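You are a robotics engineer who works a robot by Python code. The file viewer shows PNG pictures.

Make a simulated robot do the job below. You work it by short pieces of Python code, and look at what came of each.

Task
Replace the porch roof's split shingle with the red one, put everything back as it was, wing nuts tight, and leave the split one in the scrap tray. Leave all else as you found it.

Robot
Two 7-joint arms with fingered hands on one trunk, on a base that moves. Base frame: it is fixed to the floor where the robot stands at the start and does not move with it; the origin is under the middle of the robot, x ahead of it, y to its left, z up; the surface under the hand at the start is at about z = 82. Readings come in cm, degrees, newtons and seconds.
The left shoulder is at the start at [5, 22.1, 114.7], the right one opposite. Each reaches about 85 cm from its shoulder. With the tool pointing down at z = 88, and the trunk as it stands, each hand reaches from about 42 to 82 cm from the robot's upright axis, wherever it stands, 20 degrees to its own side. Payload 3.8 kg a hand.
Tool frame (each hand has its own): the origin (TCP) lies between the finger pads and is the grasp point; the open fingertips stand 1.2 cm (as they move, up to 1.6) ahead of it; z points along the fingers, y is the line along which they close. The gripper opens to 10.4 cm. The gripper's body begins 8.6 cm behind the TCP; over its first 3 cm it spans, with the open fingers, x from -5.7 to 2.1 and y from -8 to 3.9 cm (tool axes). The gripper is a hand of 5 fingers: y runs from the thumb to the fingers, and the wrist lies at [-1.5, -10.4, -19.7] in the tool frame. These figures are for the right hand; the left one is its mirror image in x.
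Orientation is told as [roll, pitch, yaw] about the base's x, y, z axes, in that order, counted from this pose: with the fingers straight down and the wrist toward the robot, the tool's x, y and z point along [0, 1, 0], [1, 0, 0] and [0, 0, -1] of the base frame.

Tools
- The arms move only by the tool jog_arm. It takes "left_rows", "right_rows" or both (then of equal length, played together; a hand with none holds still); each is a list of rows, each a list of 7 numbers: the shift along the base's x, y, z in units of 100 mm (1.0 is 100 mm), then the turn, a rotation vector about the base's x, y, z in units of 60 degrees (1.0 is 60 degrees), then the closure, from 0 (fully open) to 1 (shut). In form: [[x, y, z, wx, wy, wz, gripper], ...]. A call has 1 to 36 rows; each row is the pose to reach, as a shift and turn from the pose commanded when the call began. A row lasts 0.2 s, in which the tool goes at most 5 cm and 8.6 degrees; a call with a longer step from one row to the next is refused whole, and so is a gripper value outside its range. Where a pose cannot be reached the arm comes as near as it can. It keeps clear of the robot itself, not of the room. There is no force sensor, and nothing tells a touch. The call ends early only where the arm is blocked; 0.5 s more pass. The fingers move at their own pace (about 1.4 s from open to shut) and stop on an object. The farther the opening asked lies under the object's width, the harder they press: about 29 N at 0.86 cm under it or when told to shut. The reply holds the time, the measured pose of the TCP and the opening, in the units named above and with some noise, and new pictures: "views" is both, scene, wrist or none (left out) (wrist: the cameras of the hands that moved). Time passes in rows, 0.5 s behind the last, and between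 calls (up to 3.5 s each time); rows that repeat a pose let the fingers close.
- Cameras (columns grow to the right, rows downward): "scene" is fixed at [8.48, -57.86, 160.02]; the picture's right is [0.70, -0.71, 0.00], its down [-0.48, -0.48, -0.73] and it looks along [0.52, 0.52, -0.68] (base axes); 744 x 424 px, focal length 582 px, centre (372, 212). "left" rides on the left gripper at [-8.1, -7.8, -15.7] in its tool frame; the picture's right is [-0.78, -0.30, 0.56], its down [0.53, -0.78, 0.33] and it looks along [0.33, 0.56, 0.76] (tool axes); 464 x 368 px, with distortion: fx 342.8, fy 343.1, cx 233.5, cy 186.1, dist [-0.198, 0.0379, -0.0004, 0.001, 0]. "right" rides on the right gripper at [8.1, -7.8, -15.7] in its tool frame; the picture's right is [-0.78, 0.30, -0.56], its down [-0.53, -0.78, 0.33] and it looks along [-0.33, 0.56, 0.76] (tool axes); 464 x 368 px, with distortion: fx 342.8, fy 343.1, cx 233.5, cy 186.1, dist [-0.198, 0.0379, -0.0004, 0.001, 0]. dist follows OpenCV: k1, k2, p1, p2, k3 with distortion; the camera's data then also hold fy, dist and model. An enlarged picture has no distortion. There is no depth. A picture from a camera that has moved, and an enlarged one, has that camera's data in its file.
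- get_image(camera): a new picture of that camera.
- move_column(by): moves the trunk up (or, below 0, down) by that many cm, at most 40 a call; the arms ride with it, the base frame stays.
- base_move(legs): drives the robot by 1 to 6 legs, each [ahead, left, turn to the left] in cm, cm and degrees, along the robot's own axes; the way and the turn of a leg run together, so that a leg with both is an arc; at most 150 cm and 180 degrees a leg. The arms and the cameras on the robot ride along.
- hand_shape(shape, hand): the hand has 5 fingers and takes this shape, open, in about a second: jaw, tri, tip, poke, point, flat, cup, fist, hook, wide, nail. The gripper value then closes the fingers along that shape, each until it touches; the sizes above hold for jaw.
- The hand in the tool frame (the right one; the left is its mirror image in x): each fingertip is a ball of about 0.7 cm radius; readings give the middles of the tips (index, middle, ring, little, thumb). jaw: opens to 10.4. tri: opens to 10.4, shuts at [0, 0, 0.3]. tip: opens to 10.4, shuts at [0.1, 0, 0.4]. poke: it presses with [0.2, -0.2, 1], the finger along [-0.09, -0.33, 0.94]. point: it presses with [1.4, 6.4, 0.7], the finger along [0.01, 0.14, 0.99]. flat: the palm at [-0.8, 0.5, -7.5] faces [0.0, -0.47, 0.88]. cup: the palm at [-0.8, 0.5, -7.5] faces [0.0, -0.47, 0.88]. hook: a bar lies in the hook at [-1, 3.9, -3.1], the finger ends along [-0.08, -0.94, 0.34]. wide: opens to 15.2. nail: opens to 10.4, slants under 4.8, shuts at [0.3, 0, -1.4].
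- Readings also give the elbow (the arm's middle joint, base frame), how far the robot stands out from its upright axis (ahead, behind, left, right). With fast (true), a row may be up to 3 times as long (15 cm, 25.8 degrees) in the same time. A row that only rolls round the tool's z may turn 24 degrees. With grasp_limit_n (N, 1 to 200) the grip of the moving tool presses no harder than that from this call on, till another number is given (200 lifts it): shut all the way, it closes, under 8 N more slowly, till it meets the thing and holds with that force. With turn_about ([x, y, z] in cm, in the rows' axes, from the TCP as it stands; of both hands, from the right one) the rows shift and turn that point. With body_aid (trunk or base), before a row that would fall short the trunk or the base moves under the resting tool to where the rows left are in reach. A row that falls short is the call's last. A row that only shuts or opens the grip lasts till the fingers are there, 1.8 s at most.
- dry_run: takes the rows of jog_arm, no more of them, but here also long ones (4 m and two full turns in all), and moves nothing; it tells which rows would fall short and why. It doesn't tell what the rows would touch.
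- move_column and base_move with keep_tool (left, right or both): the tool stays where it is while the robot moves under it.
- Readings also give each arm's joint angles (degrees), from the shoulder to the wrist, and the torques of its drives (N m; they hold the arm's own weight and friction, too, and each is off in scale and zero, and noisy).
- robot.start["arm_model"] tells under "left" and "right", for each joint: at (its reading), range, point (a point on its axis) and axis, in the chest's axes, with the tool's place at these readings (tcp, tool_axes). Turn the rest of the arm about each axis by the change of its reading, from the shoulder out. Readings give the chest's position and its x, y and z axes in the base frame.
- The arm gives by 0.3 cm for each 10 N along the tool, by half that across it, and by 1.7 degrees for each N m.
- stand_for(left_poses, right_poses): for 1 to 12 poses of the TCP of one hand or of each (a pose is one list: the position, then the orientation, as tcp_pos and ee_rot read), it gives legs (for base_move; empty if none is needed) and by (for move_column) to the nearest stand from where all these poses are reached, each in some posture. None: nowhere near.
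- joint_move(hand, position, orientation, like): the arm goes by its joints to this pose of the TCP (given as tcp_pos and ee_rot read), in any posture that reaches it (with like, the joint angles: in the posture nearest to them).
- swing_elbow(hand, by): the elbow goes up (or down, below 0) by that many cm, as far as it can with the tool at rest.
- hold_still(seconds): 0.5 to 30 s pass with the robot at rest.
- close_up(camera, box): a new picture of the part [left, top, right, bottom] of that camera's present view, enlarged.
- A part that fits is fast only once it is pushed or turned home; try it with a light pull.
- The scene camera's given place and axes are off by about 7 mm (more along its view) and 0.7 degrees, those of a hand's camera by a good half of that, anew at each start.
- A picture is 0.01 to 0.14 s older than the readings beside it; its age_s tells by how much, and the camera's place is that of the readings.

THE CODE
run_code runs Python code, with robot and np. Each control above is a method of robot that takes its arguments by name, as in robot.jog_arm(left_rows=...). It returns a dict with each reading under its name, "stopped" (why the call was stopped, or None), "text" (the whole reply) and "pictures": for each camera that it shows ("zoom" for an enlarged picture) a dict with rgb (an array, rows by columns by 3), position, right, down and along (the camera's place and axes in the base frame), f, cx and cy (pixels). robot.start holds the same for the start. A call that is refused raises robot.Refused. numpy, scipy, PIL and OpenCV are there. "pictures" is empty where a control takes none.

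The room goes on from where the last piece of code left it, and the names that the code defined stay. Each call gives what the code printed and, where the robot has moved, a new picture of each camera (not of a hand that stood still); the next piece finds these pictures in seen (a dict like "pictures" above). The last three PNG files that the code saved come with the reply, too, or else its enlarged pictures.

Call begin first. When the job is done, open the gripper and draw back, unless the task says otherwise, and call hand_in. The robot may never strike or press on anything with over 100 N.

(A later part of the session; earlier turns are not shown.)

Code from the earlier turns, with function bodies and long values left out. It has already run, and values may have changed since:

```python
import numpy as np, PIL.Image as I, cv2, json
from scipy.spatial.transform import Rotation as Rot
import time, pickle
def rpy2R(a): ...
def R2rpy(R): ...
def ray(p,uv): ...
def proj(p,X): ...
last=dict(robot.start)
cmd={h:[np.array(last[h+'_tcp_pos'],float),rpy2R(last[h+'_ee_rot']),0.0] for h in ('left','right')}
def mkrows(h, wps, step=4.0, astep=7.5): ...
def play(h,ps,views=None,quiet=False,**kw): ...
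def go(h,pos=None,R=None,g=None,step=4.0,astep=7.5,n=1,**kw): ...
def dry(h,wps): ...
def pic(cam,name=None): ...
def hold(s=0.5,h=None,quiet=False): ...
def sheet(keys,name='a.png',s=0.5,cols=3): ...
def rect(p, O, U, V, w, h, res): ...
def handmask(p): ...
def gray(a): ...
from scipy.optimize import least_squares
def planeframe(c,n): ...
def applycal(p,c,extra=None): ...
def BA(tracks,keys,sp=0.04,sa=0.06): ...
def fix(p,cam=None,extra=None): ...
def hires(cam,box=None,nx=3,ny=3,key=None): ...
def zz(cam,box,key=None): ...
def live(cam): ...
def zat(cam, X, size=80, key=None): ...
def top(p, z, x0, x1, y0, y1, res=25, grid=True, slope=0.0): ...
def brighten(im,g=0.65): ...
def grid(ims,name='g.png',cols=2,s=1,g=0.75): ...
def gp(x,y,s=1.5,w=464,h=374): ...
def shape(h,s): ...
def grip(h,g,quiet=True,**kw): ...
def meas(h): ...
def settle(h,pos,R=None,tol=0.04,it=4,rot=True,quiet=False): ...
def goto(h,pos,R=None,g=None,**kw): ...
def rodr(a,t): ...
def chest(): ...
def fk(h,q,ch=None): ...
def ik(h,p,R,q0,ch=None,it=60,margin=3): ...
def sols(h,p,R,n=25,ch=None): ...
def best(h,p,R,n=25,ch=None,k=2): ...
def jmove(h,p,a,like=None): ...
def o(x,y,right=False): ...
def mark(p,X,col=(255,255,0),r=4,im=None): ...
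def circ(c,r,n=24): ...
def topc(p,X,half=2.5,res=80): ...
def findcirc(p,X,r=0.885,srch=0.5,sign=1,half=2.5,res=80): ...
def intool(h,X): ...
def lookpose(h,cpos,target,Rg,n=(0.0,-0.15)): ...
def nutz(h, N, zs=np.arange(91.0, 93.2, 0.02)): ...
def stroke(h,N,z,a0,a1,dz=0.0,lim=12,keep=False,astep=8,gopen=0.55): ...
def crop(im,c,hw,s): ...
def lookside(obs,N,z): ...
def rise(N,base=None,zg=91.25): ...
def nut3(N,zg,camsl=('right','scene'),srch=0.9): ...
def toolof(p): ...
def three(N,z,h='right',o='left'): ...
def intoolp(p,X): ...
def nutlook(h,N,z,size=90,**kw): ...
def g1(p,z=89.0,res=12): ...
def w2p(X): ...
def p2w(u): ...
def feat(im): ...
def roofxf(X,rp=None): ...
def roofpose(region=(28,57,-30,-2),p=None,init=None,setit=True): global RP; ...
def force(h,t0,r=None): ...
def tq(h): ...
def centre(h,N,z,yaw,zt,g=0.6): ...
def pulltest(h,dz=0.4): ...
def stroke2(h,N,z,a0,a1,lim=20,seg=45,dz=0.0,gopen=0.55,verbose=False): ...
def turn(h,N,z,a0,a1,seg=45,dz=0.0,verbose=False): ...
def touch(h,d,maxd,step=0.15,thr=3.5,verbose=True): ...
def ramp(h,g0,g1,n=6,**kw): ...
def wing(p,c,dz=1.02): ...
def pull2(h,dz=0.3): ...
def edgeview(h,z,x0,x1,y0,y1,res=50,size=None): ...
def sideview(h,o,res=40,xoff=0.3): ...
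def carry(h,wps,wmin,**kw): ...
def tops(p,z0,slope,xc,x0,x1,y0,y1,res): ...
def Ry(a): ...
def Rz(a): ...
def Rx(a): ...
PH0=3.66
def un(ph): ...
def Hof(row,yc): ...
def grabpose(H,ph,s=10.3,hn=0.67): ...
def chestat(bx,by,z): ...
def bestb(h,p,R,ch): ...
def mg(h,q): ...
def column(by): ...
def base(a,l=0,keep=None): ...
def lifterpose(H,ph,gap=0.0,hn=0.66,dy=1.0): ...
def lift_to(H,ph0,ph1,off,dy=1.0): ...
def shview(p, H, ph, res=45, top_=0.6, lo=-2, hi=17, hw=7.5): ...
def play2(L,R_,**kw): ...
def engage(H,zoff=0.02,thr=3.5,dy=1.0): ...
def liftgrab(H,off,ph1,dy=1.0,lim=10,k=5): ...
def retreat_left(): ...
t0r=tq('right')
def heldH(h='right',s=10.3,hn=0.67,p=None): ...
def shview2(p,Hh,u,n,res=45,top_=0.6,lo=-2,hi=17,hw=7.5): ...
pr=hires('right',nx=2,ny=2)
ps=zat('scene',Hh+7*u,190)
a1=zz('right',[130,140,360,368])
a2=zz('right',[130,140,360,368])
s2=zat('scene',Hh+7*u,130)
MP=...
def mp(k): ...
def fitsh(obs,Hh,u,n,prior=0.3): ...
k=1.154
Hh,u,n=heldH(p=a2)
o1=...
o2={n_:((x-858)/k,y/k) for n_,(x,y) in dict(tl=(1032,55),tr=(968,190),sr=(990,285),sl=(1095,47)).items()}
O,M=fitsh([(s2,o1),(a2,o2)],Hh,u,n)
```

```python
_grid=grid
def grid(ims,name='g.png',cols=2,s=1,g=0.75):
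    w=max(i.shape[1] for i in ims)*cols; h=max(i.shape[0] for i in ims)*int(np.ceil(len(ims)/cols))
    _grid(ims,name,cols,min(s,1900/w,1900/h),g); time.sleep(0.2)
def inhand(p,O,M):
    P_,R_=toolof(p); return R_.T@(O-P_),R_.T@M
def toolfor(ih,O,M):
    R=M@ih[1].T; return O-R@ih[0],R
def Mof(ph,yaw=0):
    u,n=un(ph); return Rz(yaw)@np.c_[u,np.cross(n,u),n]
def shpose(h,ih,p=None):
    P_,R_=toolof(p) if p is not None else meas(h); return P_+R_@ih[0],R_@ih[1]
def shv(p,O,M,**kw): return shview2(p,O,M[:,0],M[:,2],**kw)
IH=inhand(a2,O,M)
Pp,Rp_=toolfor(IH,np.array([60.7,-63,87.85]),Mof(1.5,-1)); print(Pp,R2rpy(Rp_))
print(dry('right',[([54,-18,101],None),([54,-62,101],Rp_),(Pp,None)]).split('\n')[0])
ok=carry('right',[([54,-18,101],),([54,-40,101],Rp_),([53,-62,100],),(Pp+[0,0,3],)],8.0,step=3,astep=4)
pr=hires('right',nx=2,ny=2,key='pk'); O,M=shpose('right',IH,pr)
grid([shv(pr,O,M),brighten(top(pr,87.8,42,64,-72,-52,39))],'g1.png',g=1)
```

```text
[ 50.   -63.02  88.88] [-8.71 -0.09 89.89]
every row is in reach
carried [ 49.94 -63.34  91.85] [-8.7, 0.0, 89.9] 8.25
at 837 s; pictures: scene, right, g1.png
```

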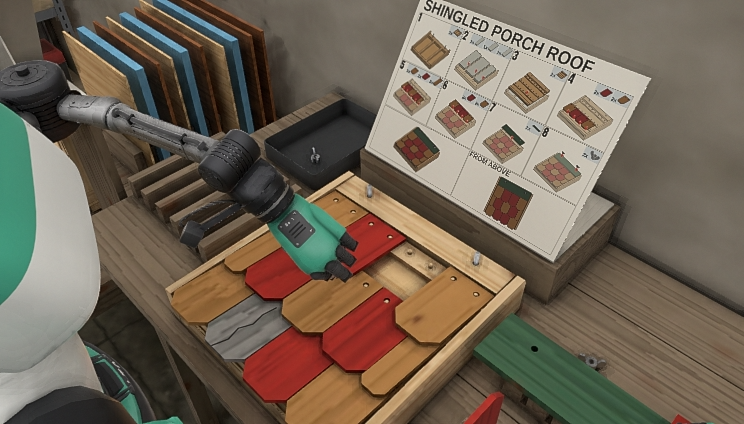

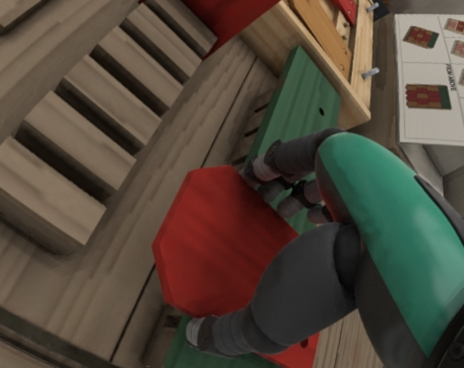

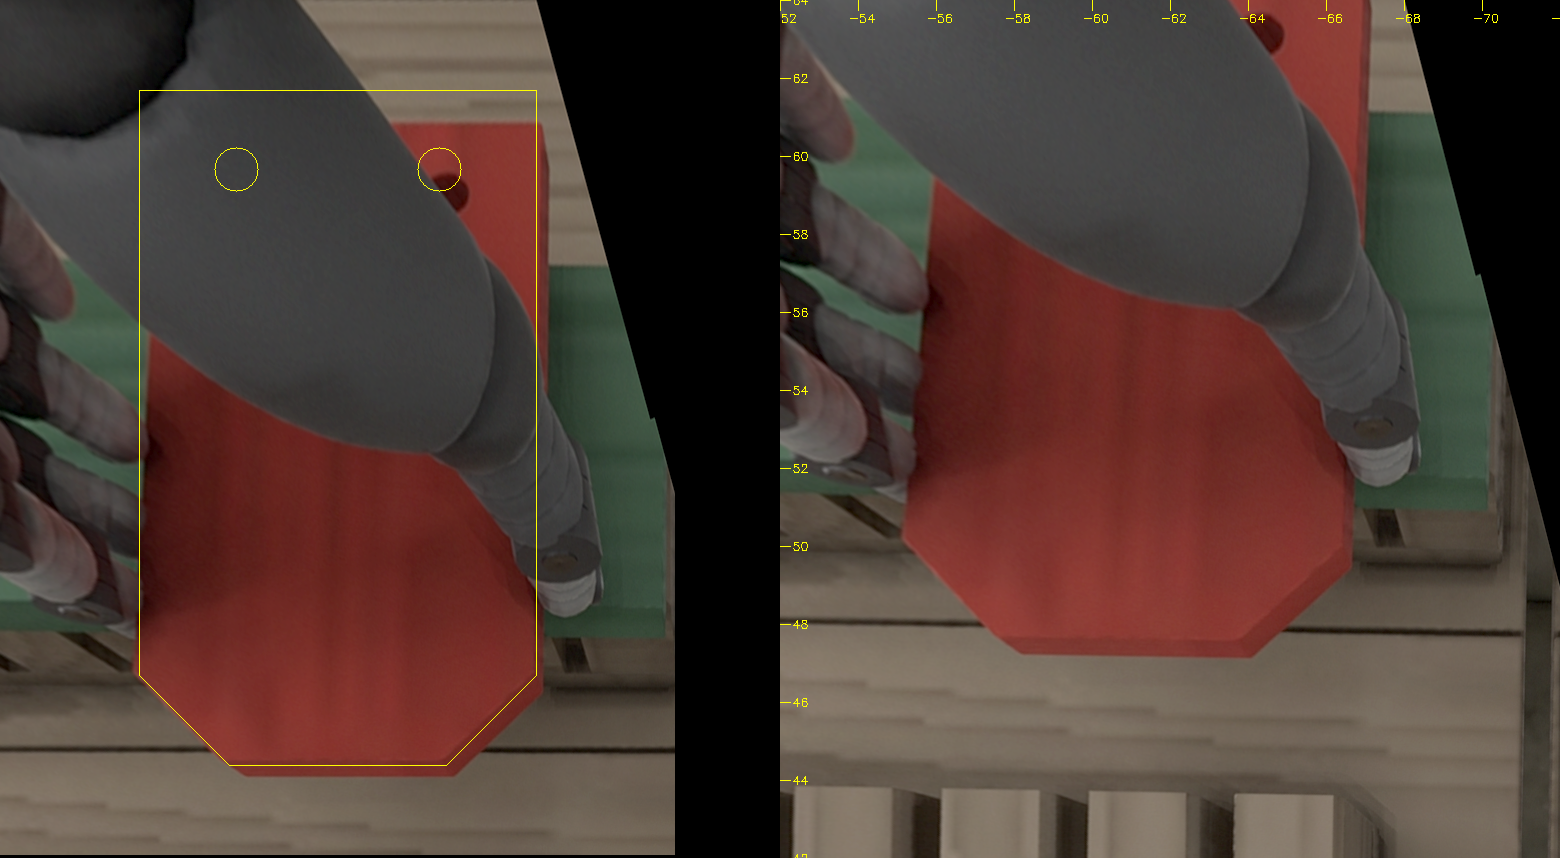

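```python
def rpts(p,O,M,pts,res=45,hw=7.5,lo=-2,dx=0):
    # points read in a shv picture -> pixels of the source picture
    return {k:proj(p,O+M@np.array([v/res+lo,(u_-dx)/res-hw,0.6]))[0] for k,(u_,v) in pts.items()}
o=rpts(pr,O,M,{'hr':(543,124),'or':(447,192),'tl':(232,762),'tr':(448,762),'sl':(134,668),'sr':(531,672)})
O,M=fitsh([(pr,o)],O,M[:,0],M[:,2]); IH=inhand(pr,O,M)
Pp,Rp_=toolfor(IH,np.array([60.7,-63,87.85]),Mof(0.5,-1)); print(Pp,R2rpy(Rp_))
go('right',Pp+[0,0,1.2],Rp_,step=1,astep=3,quiet=True)
go('right',Pp+[0,0,0.6],quiet=True)
hit=touch('right',[0,0,-1],1.3,step=0.15,thr=2.0); print(hit,cmd['right'][0]-Pp)
pr=hires('right',nx=2,ny=2,key='pk'); O,M=shpose('right',IH,pr)
grid([shv(pr,O,M),brighten(top(pr,87.8,42,64,-72,-52,39))],'g1.png',g=1)
```

```text
shift (to tail, right, up) [-0.1  -0.03 -0.18] turn (roll, pitch+ = tail down, yaw) [-0.97 -1.77 -0.13] res [0.03 0.01 0.09 0.06 0.07 0.11]
[ 49.87 -63.04  88.85] [-11.46   0.92  90.02]
   [ 49.87 -63.04  89.15] lag -0.09 F [ 0.08 -0.16 -0.21]
   [ 49.87 -63.04  89.  ] lag -0.03 F [-0.31 -0.16 -0.92]
   [ 49.87 -63.04  88.85] lag 0.11 F [ 0.19 -0.35 -2.45]
True [0. 0. 0.]
at 840 s; pictures: scene, right, g1.png
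```

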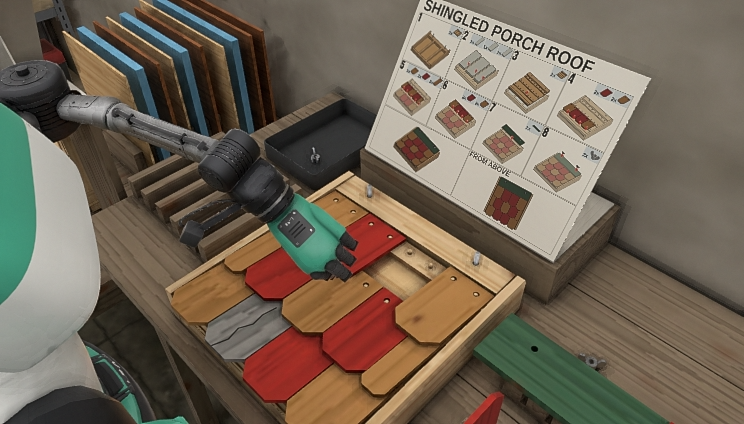

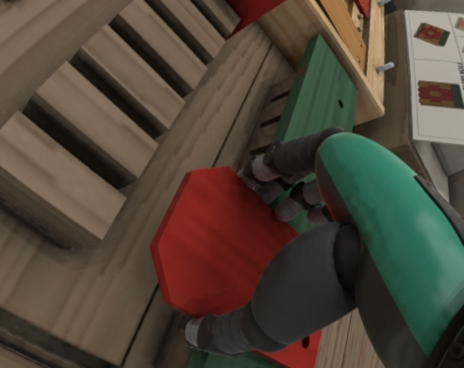

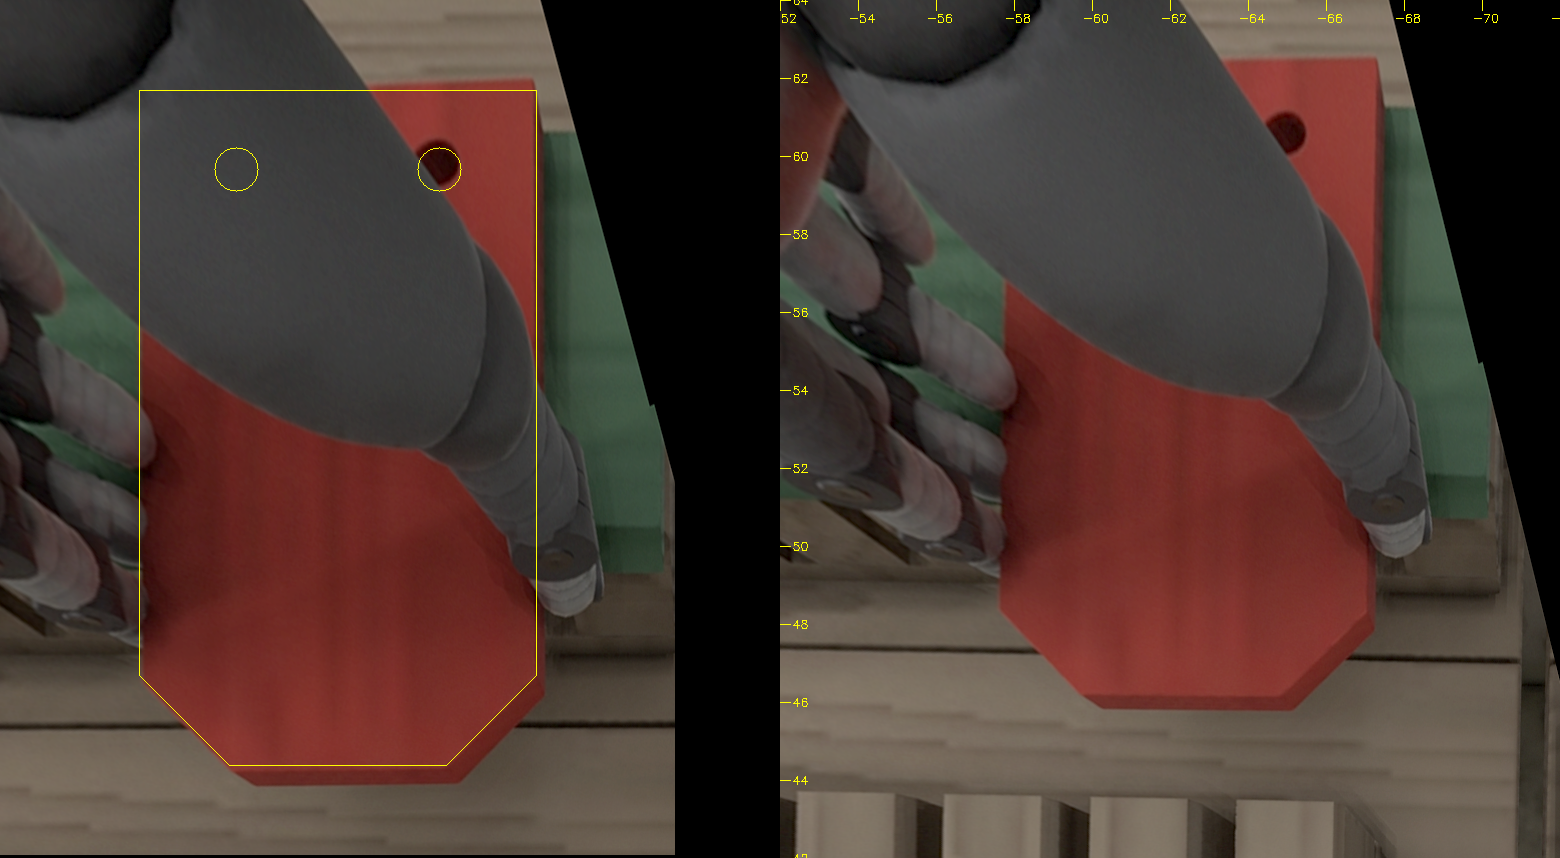

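```python
ramp('right',0.2,0.0,4); hold(0.5,quiet=True)
go('right',cmd['right'][0]+[0,0,4],step=1,quiet=True)
go('right',[48,-66,100],[0,0,80],quiet=True); hold(0.5,quiet=True)
pr=hires('right',nx=2,ny=2,key='pkT3'); PARK={'T3':(np.array([60.7,-63,87.8]),Mof(0,-1))}
im1=shv(pr,*PARK['T3'])
ps=zat('scene',[57,-17,88],124); pl=live('left')
grid([im1,brighten(ps['rgb'])],'g1.png',g=1)
```

```text
at 846 s; pictures: scene, right, g1.png
```

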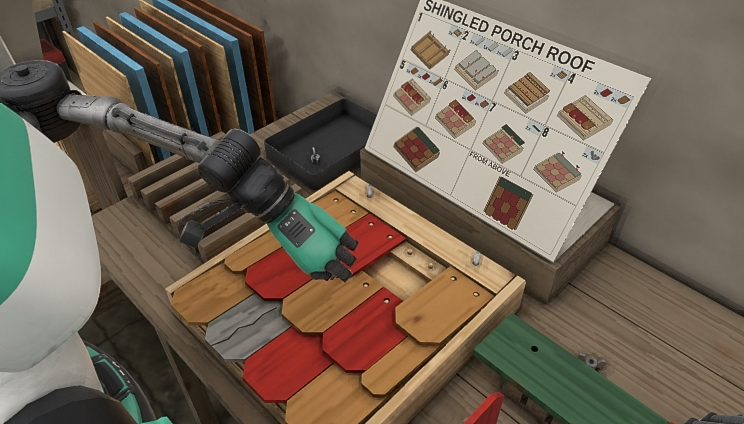

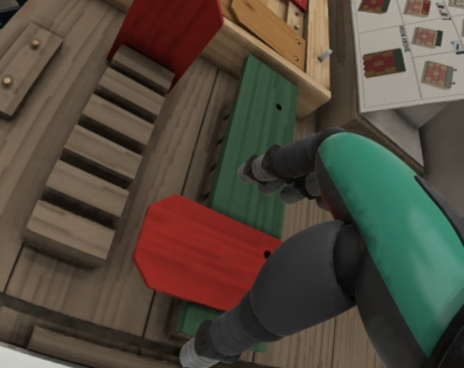

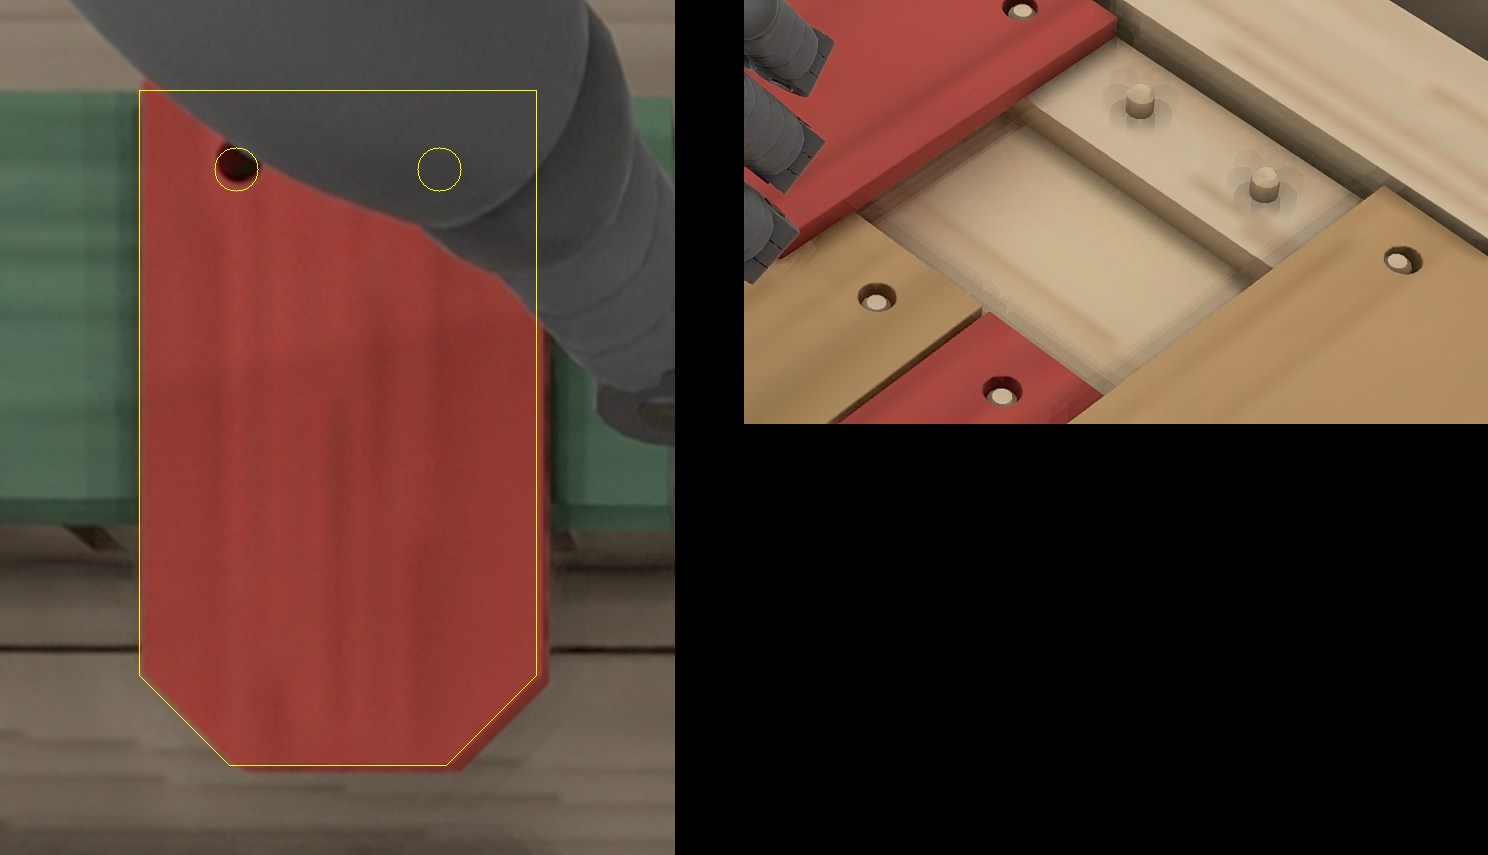

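```python
def mir(h,R):   # the left hand's mirror image of a right-hand orientation, and back
    return R if h=='right' else np.diag([1,-1,1.])@R@np.diag([-1,1,1.])
def grabih(h,s=11.5,hn=0.6,dl=6.0):
    # the shingle's frame in the tool
    M=Mof(0); R=mir(h,Ry(dl)@rpy2R([0,0,90])); P=M@np.array([s,0,hn]); return -R.T@P,R.T@M
RL={'left':Ry(-30)@rpy2R([0,0,-100])}; RL['right']=np.diag([1,-1,1.])@RL['left']@np.diag([-1,1,1.])
TP={'left':np.array([-0.2,0.02,0.35]),'right':np.array([0.2,0.02,0.35])}
oth={'left':'right','right':'left'}
def lpose(l,H,ph,gap=0.0,hn=0.66):
    u,n=un(ph); return H+(15.7+gap)*u+hn*n+[0,1.0 if l=='left' else -1.0,0]-RL[l]@TP[l]
def both(d,**kw): return play2(d['left'],d['right'],**kw)
def setup(g,H,th=8.0,ih=None):
    l=oth[g]; ih=ih or grabih(g); P,R=toolfor(ih,H,Mof(PH0+th))
    go(l,lpose(l,H,PH0,2.0)+[0,0,3],RL[l],g=1.0,step=2.5,quiet=True)
    go(g,P+[2,0,7],R,g=0.0,step=3,quiet=True)
    go(g,P+[0,0,1.2],step=1.5,quiet=True); t0=tq(g); go(g,P+[0,0,0.6],quiet=True); r=go(g,P,step=0.3,quiet=True)
    print('grabber F',force(g,t0),'err',meas(g)[0]-P,last[g+'_elbow'],last[l+'_elbow'])
    p=hires(g,nx=2,ny=2); print('by camera',toolof(p)[0]-P); return shv(p,H,Mof(PH0))
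def engage(l,H,thr=3.5):
    u,n=un(PH0); P=lpose(l,H,PH0,0.6)
    go(l,P+[0,0,1.2],step=1,quiet=True); go(l,P+[0,0,0.65],quiet=True)
    hit=touch(l,[0,0,-1],1.0,step=0.12,thr=2.5,verbose=False); dz=cmd[l][0][2]-P[2]; print('floor',hit,round(dz,2))
    go(l,P+[0,0,min(dz+0.05,0.12)],quiet=True)
    hit=touch(l,-u,1.25,step=0.14,thr=thr,verbose=False); off=cmd[l][0]-lpose(l,H,PH0); print('tail',hit,off,last[l+'_fingertips'][0])
    return off
def liftgrab(g,H,off,th=8.0,lim=10,k=5):
    l=oth[g]; L=[(lpose(l,H,ph)+off,RL[l],1.0) for ph in np.linspace(PH0,PH0+th,k+1)[1:]]; L+=[L[-1]]*8
    p,R,_=cmd[g]; r=both({l:L,g:[(p,R,0.0)]*k+[(p,R,1.0)]*8},grasp_limit_n=lim)
    print('w',r[g+'_grip_width'],r[g+'_fingertips'],'lifter tip',r[l+'_fingertips'][0])
    p=hires(g,nx=2,ny=2); return p,shv(p,H,Mof(PH0+th))
H=Hof(0,-7.95)
go('left',[42,-4,97],quiet=True); go('right',[54,-40,103],[0,0,85],quiet=True)
im=setup('right',H); grid([im,brighten(zat('scene',H+[-9,0,3],170)['rgb'])],'g1.png',g=1)
```

```text
grabber F [-0.17  0.   -1.01] err [-0.15 -0.1   0.21] [34.46, -40.99, 112.48] [20.87, 31.52, 113.37]
by camera [-0.13  0.01  0.13]
at 855 s; pictures: scene, right, left, g1.png
```

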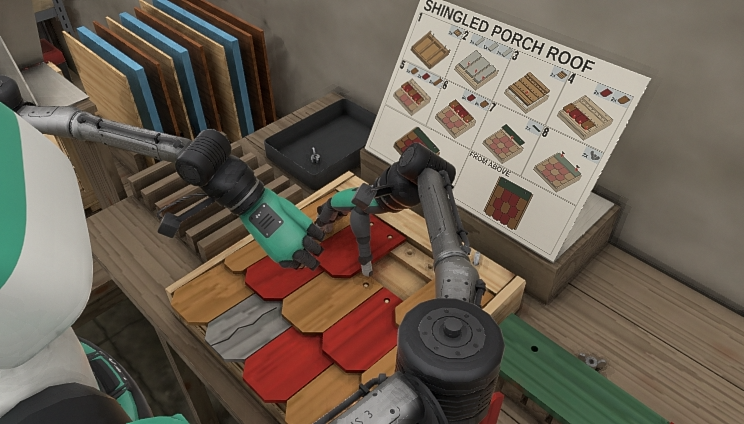

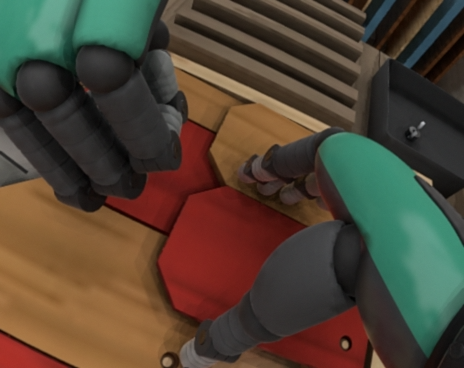

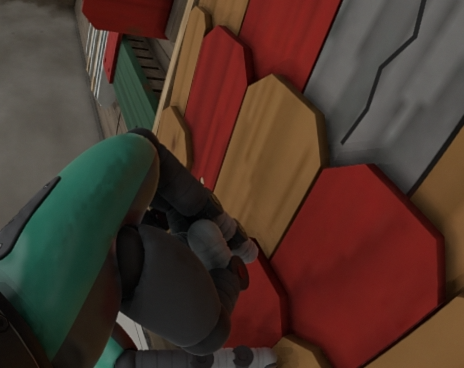

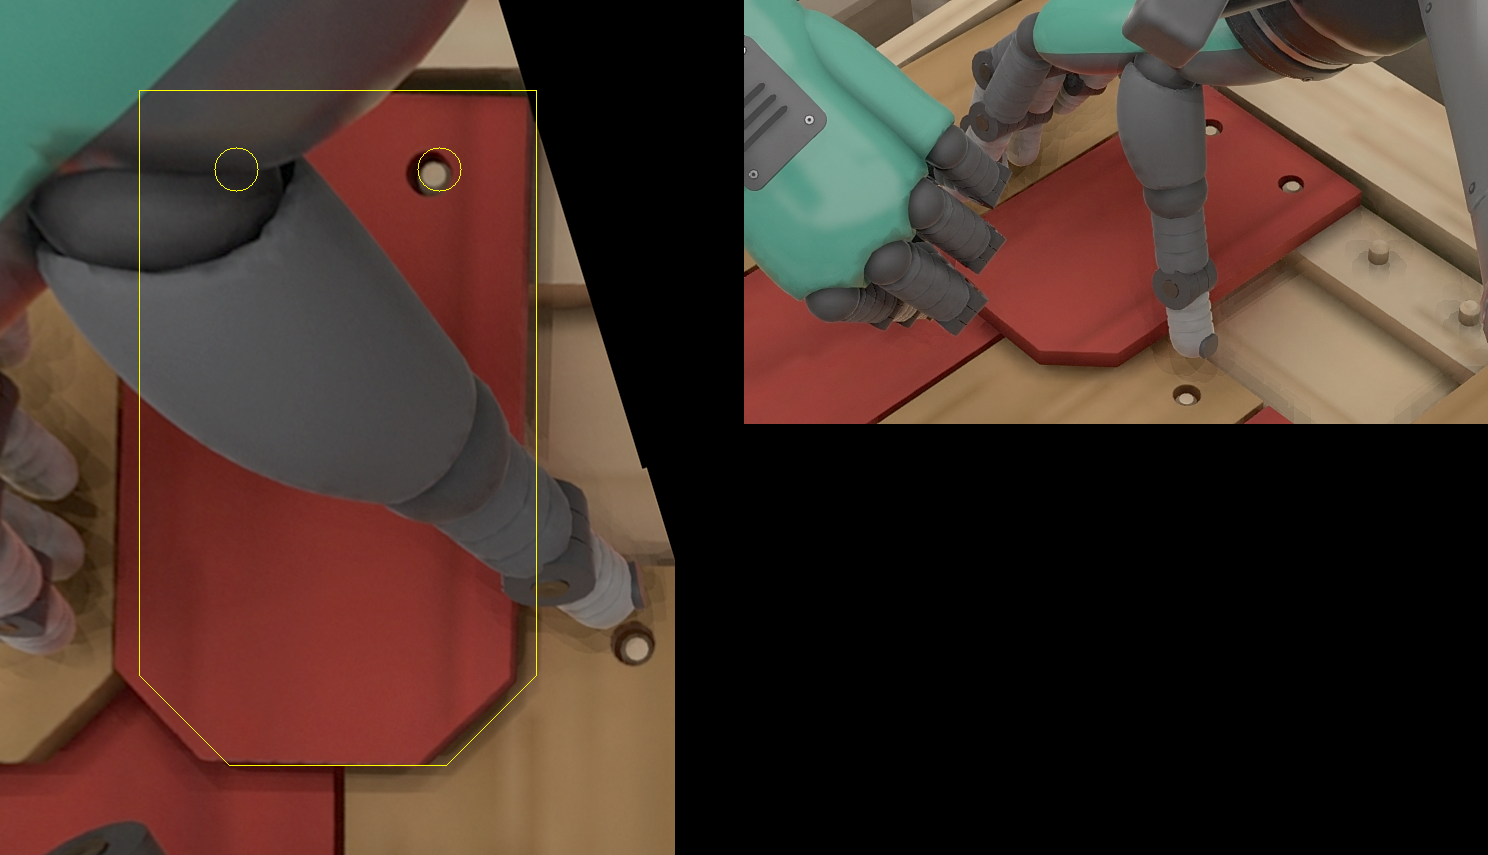

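```python
p=hires('right',nx=2,ny=2); ps=hires('scene',box=[150,20,650,424],nx=2,ny=2)
grid([p['rgb'],shv(p,H,Mof(PH0))],'a.png'); grid([ps['rgb']],'b.png',cols=1)
```

```text
at 855 s; pictures: a.png, b.png
```

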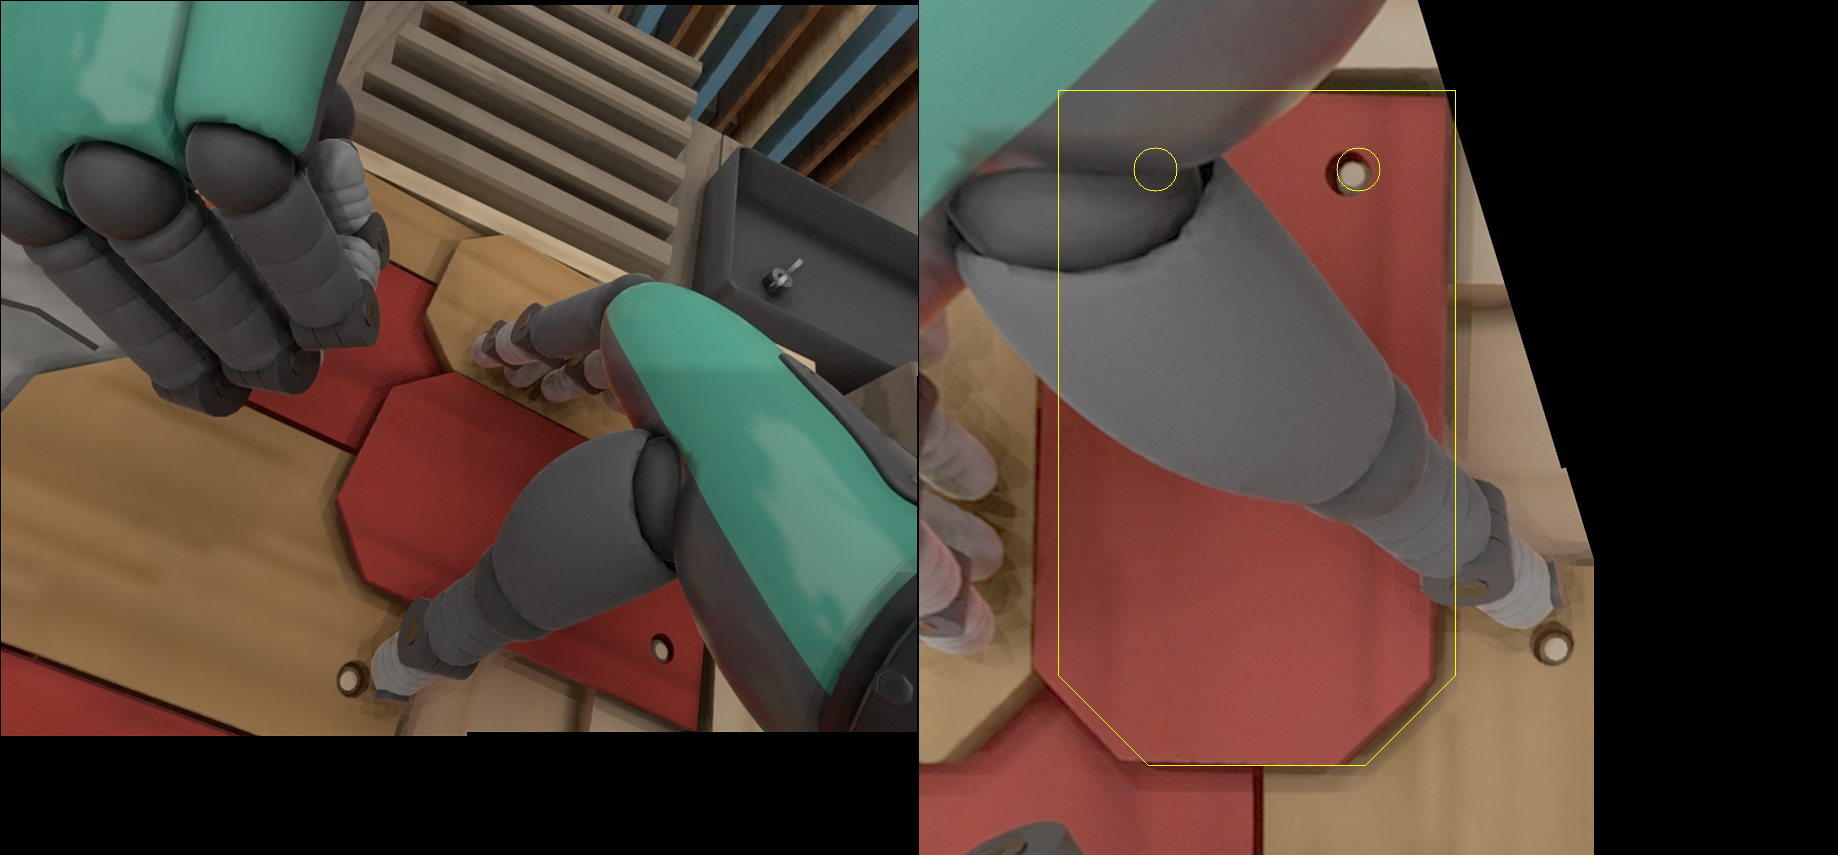

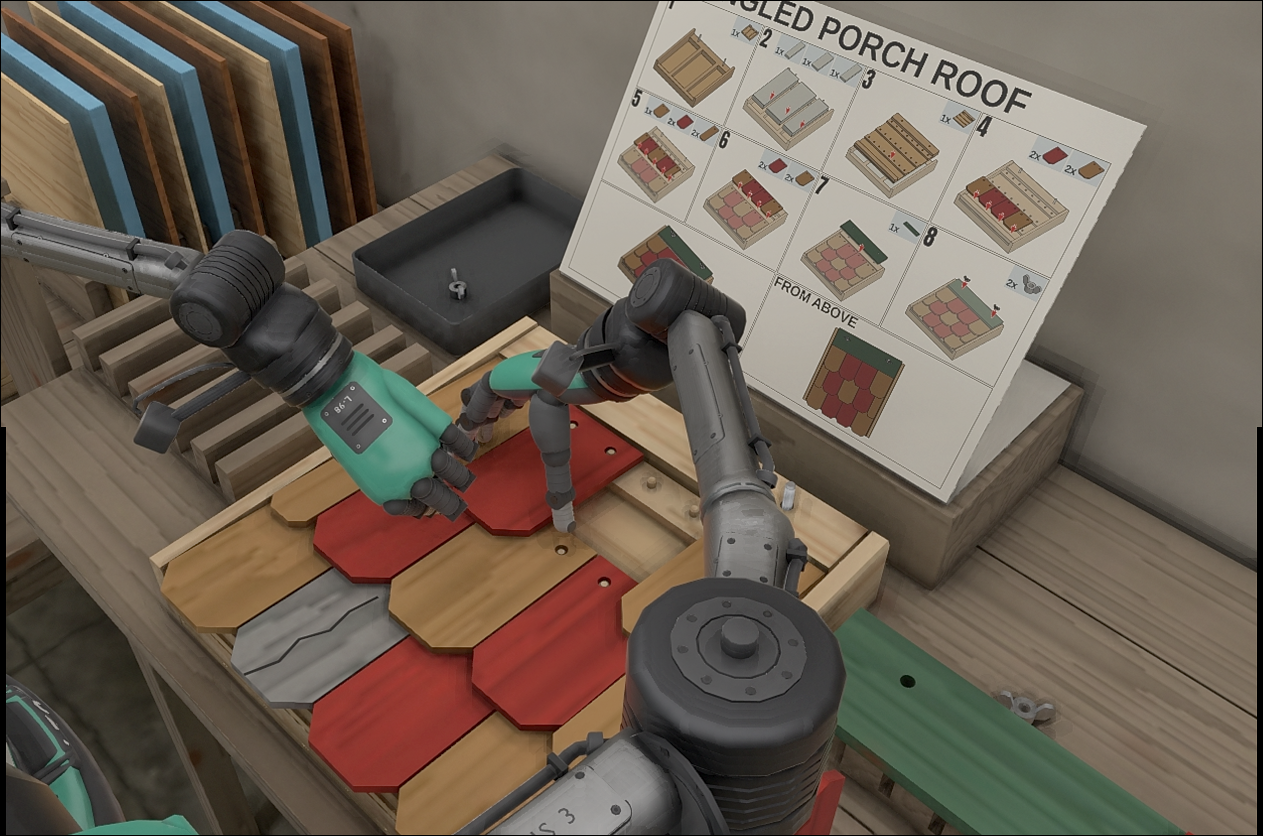

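```python
H=Hof(0,-7.95)+[0,0.35,0]
go('right',cmd['right'][0]+[0,0.35,0],quiet=True)
off=engage('left',H)
p,im=liftgrab('right',H,off+[0.05,0,0])
pl=hires('left',nx=2,ny=2)
grid([p['rgb'],im,pl['rgb']],'a.png',cols=2)
```

```text
floor True 0.05
tail True [0.24 0.   0.08] [-0.23, 0.11, 0.3]
w 9.08 [[0.62, 5.06, 0.47], [-1.08, 4.89, 0.36], [-2.75, 4.89, 0.03], [-4.17, 4.76, -1.4], [-0.01, -5.05, 0.43]] lifter tip [-0.16, 0.22, 0.37]
at 868 s; pictures: scene, right, left, a.png
```

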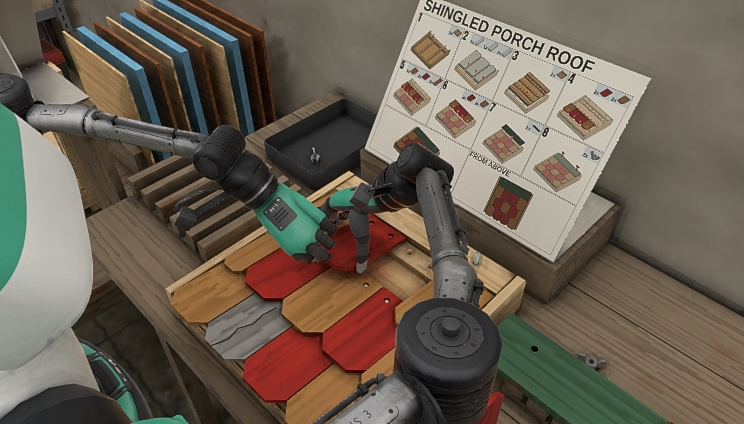

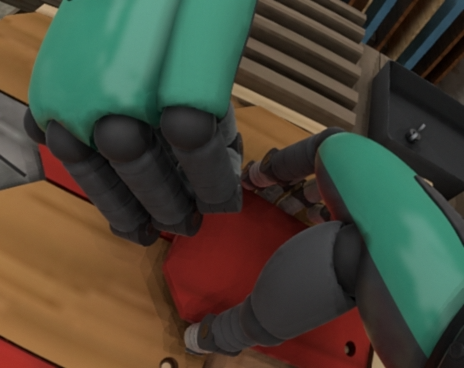

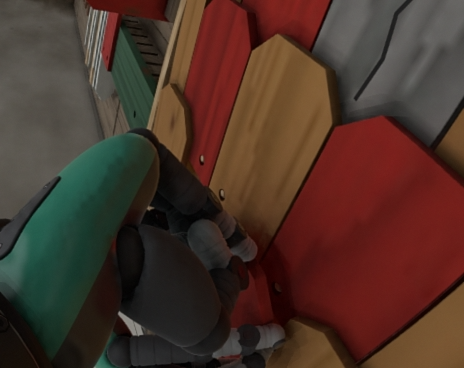

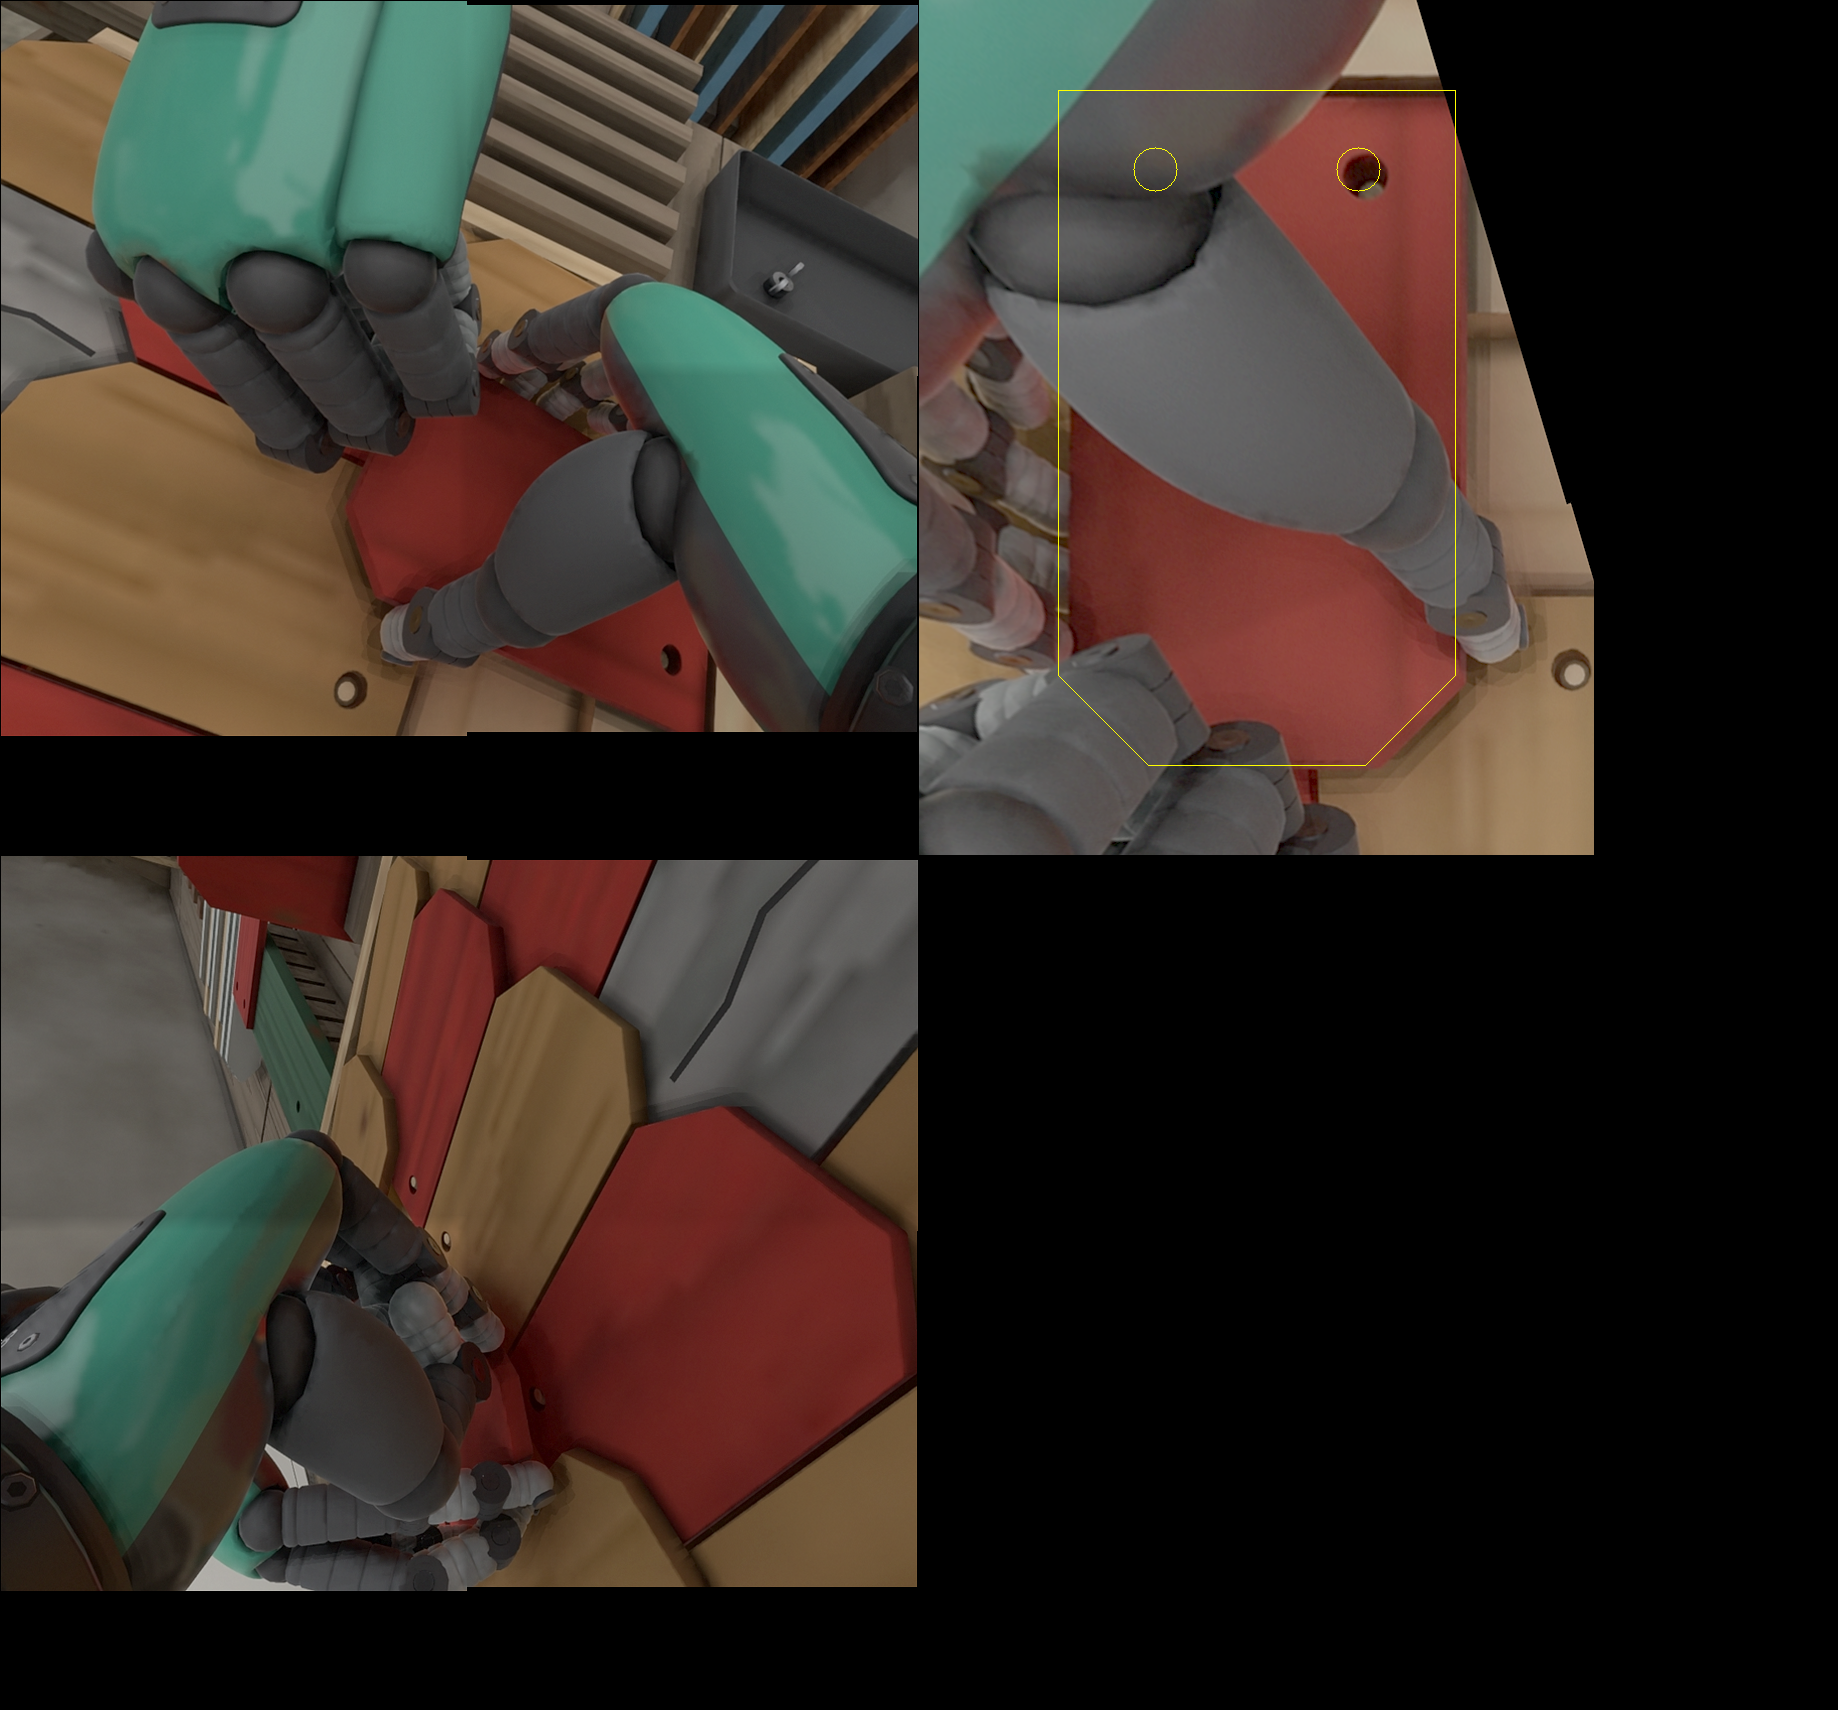

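```python
retreat_left()
P0=cmd['right'][0].copy()
ih=grabih('right')
go('right',P0+[-0.05,0,0.8],step=0.3,quiet=True)
r=go('right',P0+[-0.3,0,3.0],step=0.8,quiet=True); hold(0.5,quiet=True)
print(last['right_grip_width'],last['right_fingertips'])
p=hires('right',nx=2,ny=2); pl=hires('left',nx=2,ny=2)
O,M=shpose('right',ih,p); print(O,M)
ps=zat('scene',O+7*M[:,0],150)
O2,M2=shpose('right',ih)
grid([shv(p,O,M),pl['rgb'],shv(ps,O2,M2),ps['rgb']],'a.png',cols=2)
```

```text
9.0 [[0.54, 5.02, 0.55], [-1.08, 4.89, 0.36], [-2.77, 4.88, -0.01], [-4.17, 4.76, -1.4], [-0.01, -5.05, 0.43]]
[61.99 -7.72 90.76] [[-0.98 -0.    0.2 ]
 [ 0.   -1.   -0.  ]
 [ 0.2  -0.    0.98]]
at 872 s; pictures: scene, right, left, a.png
```

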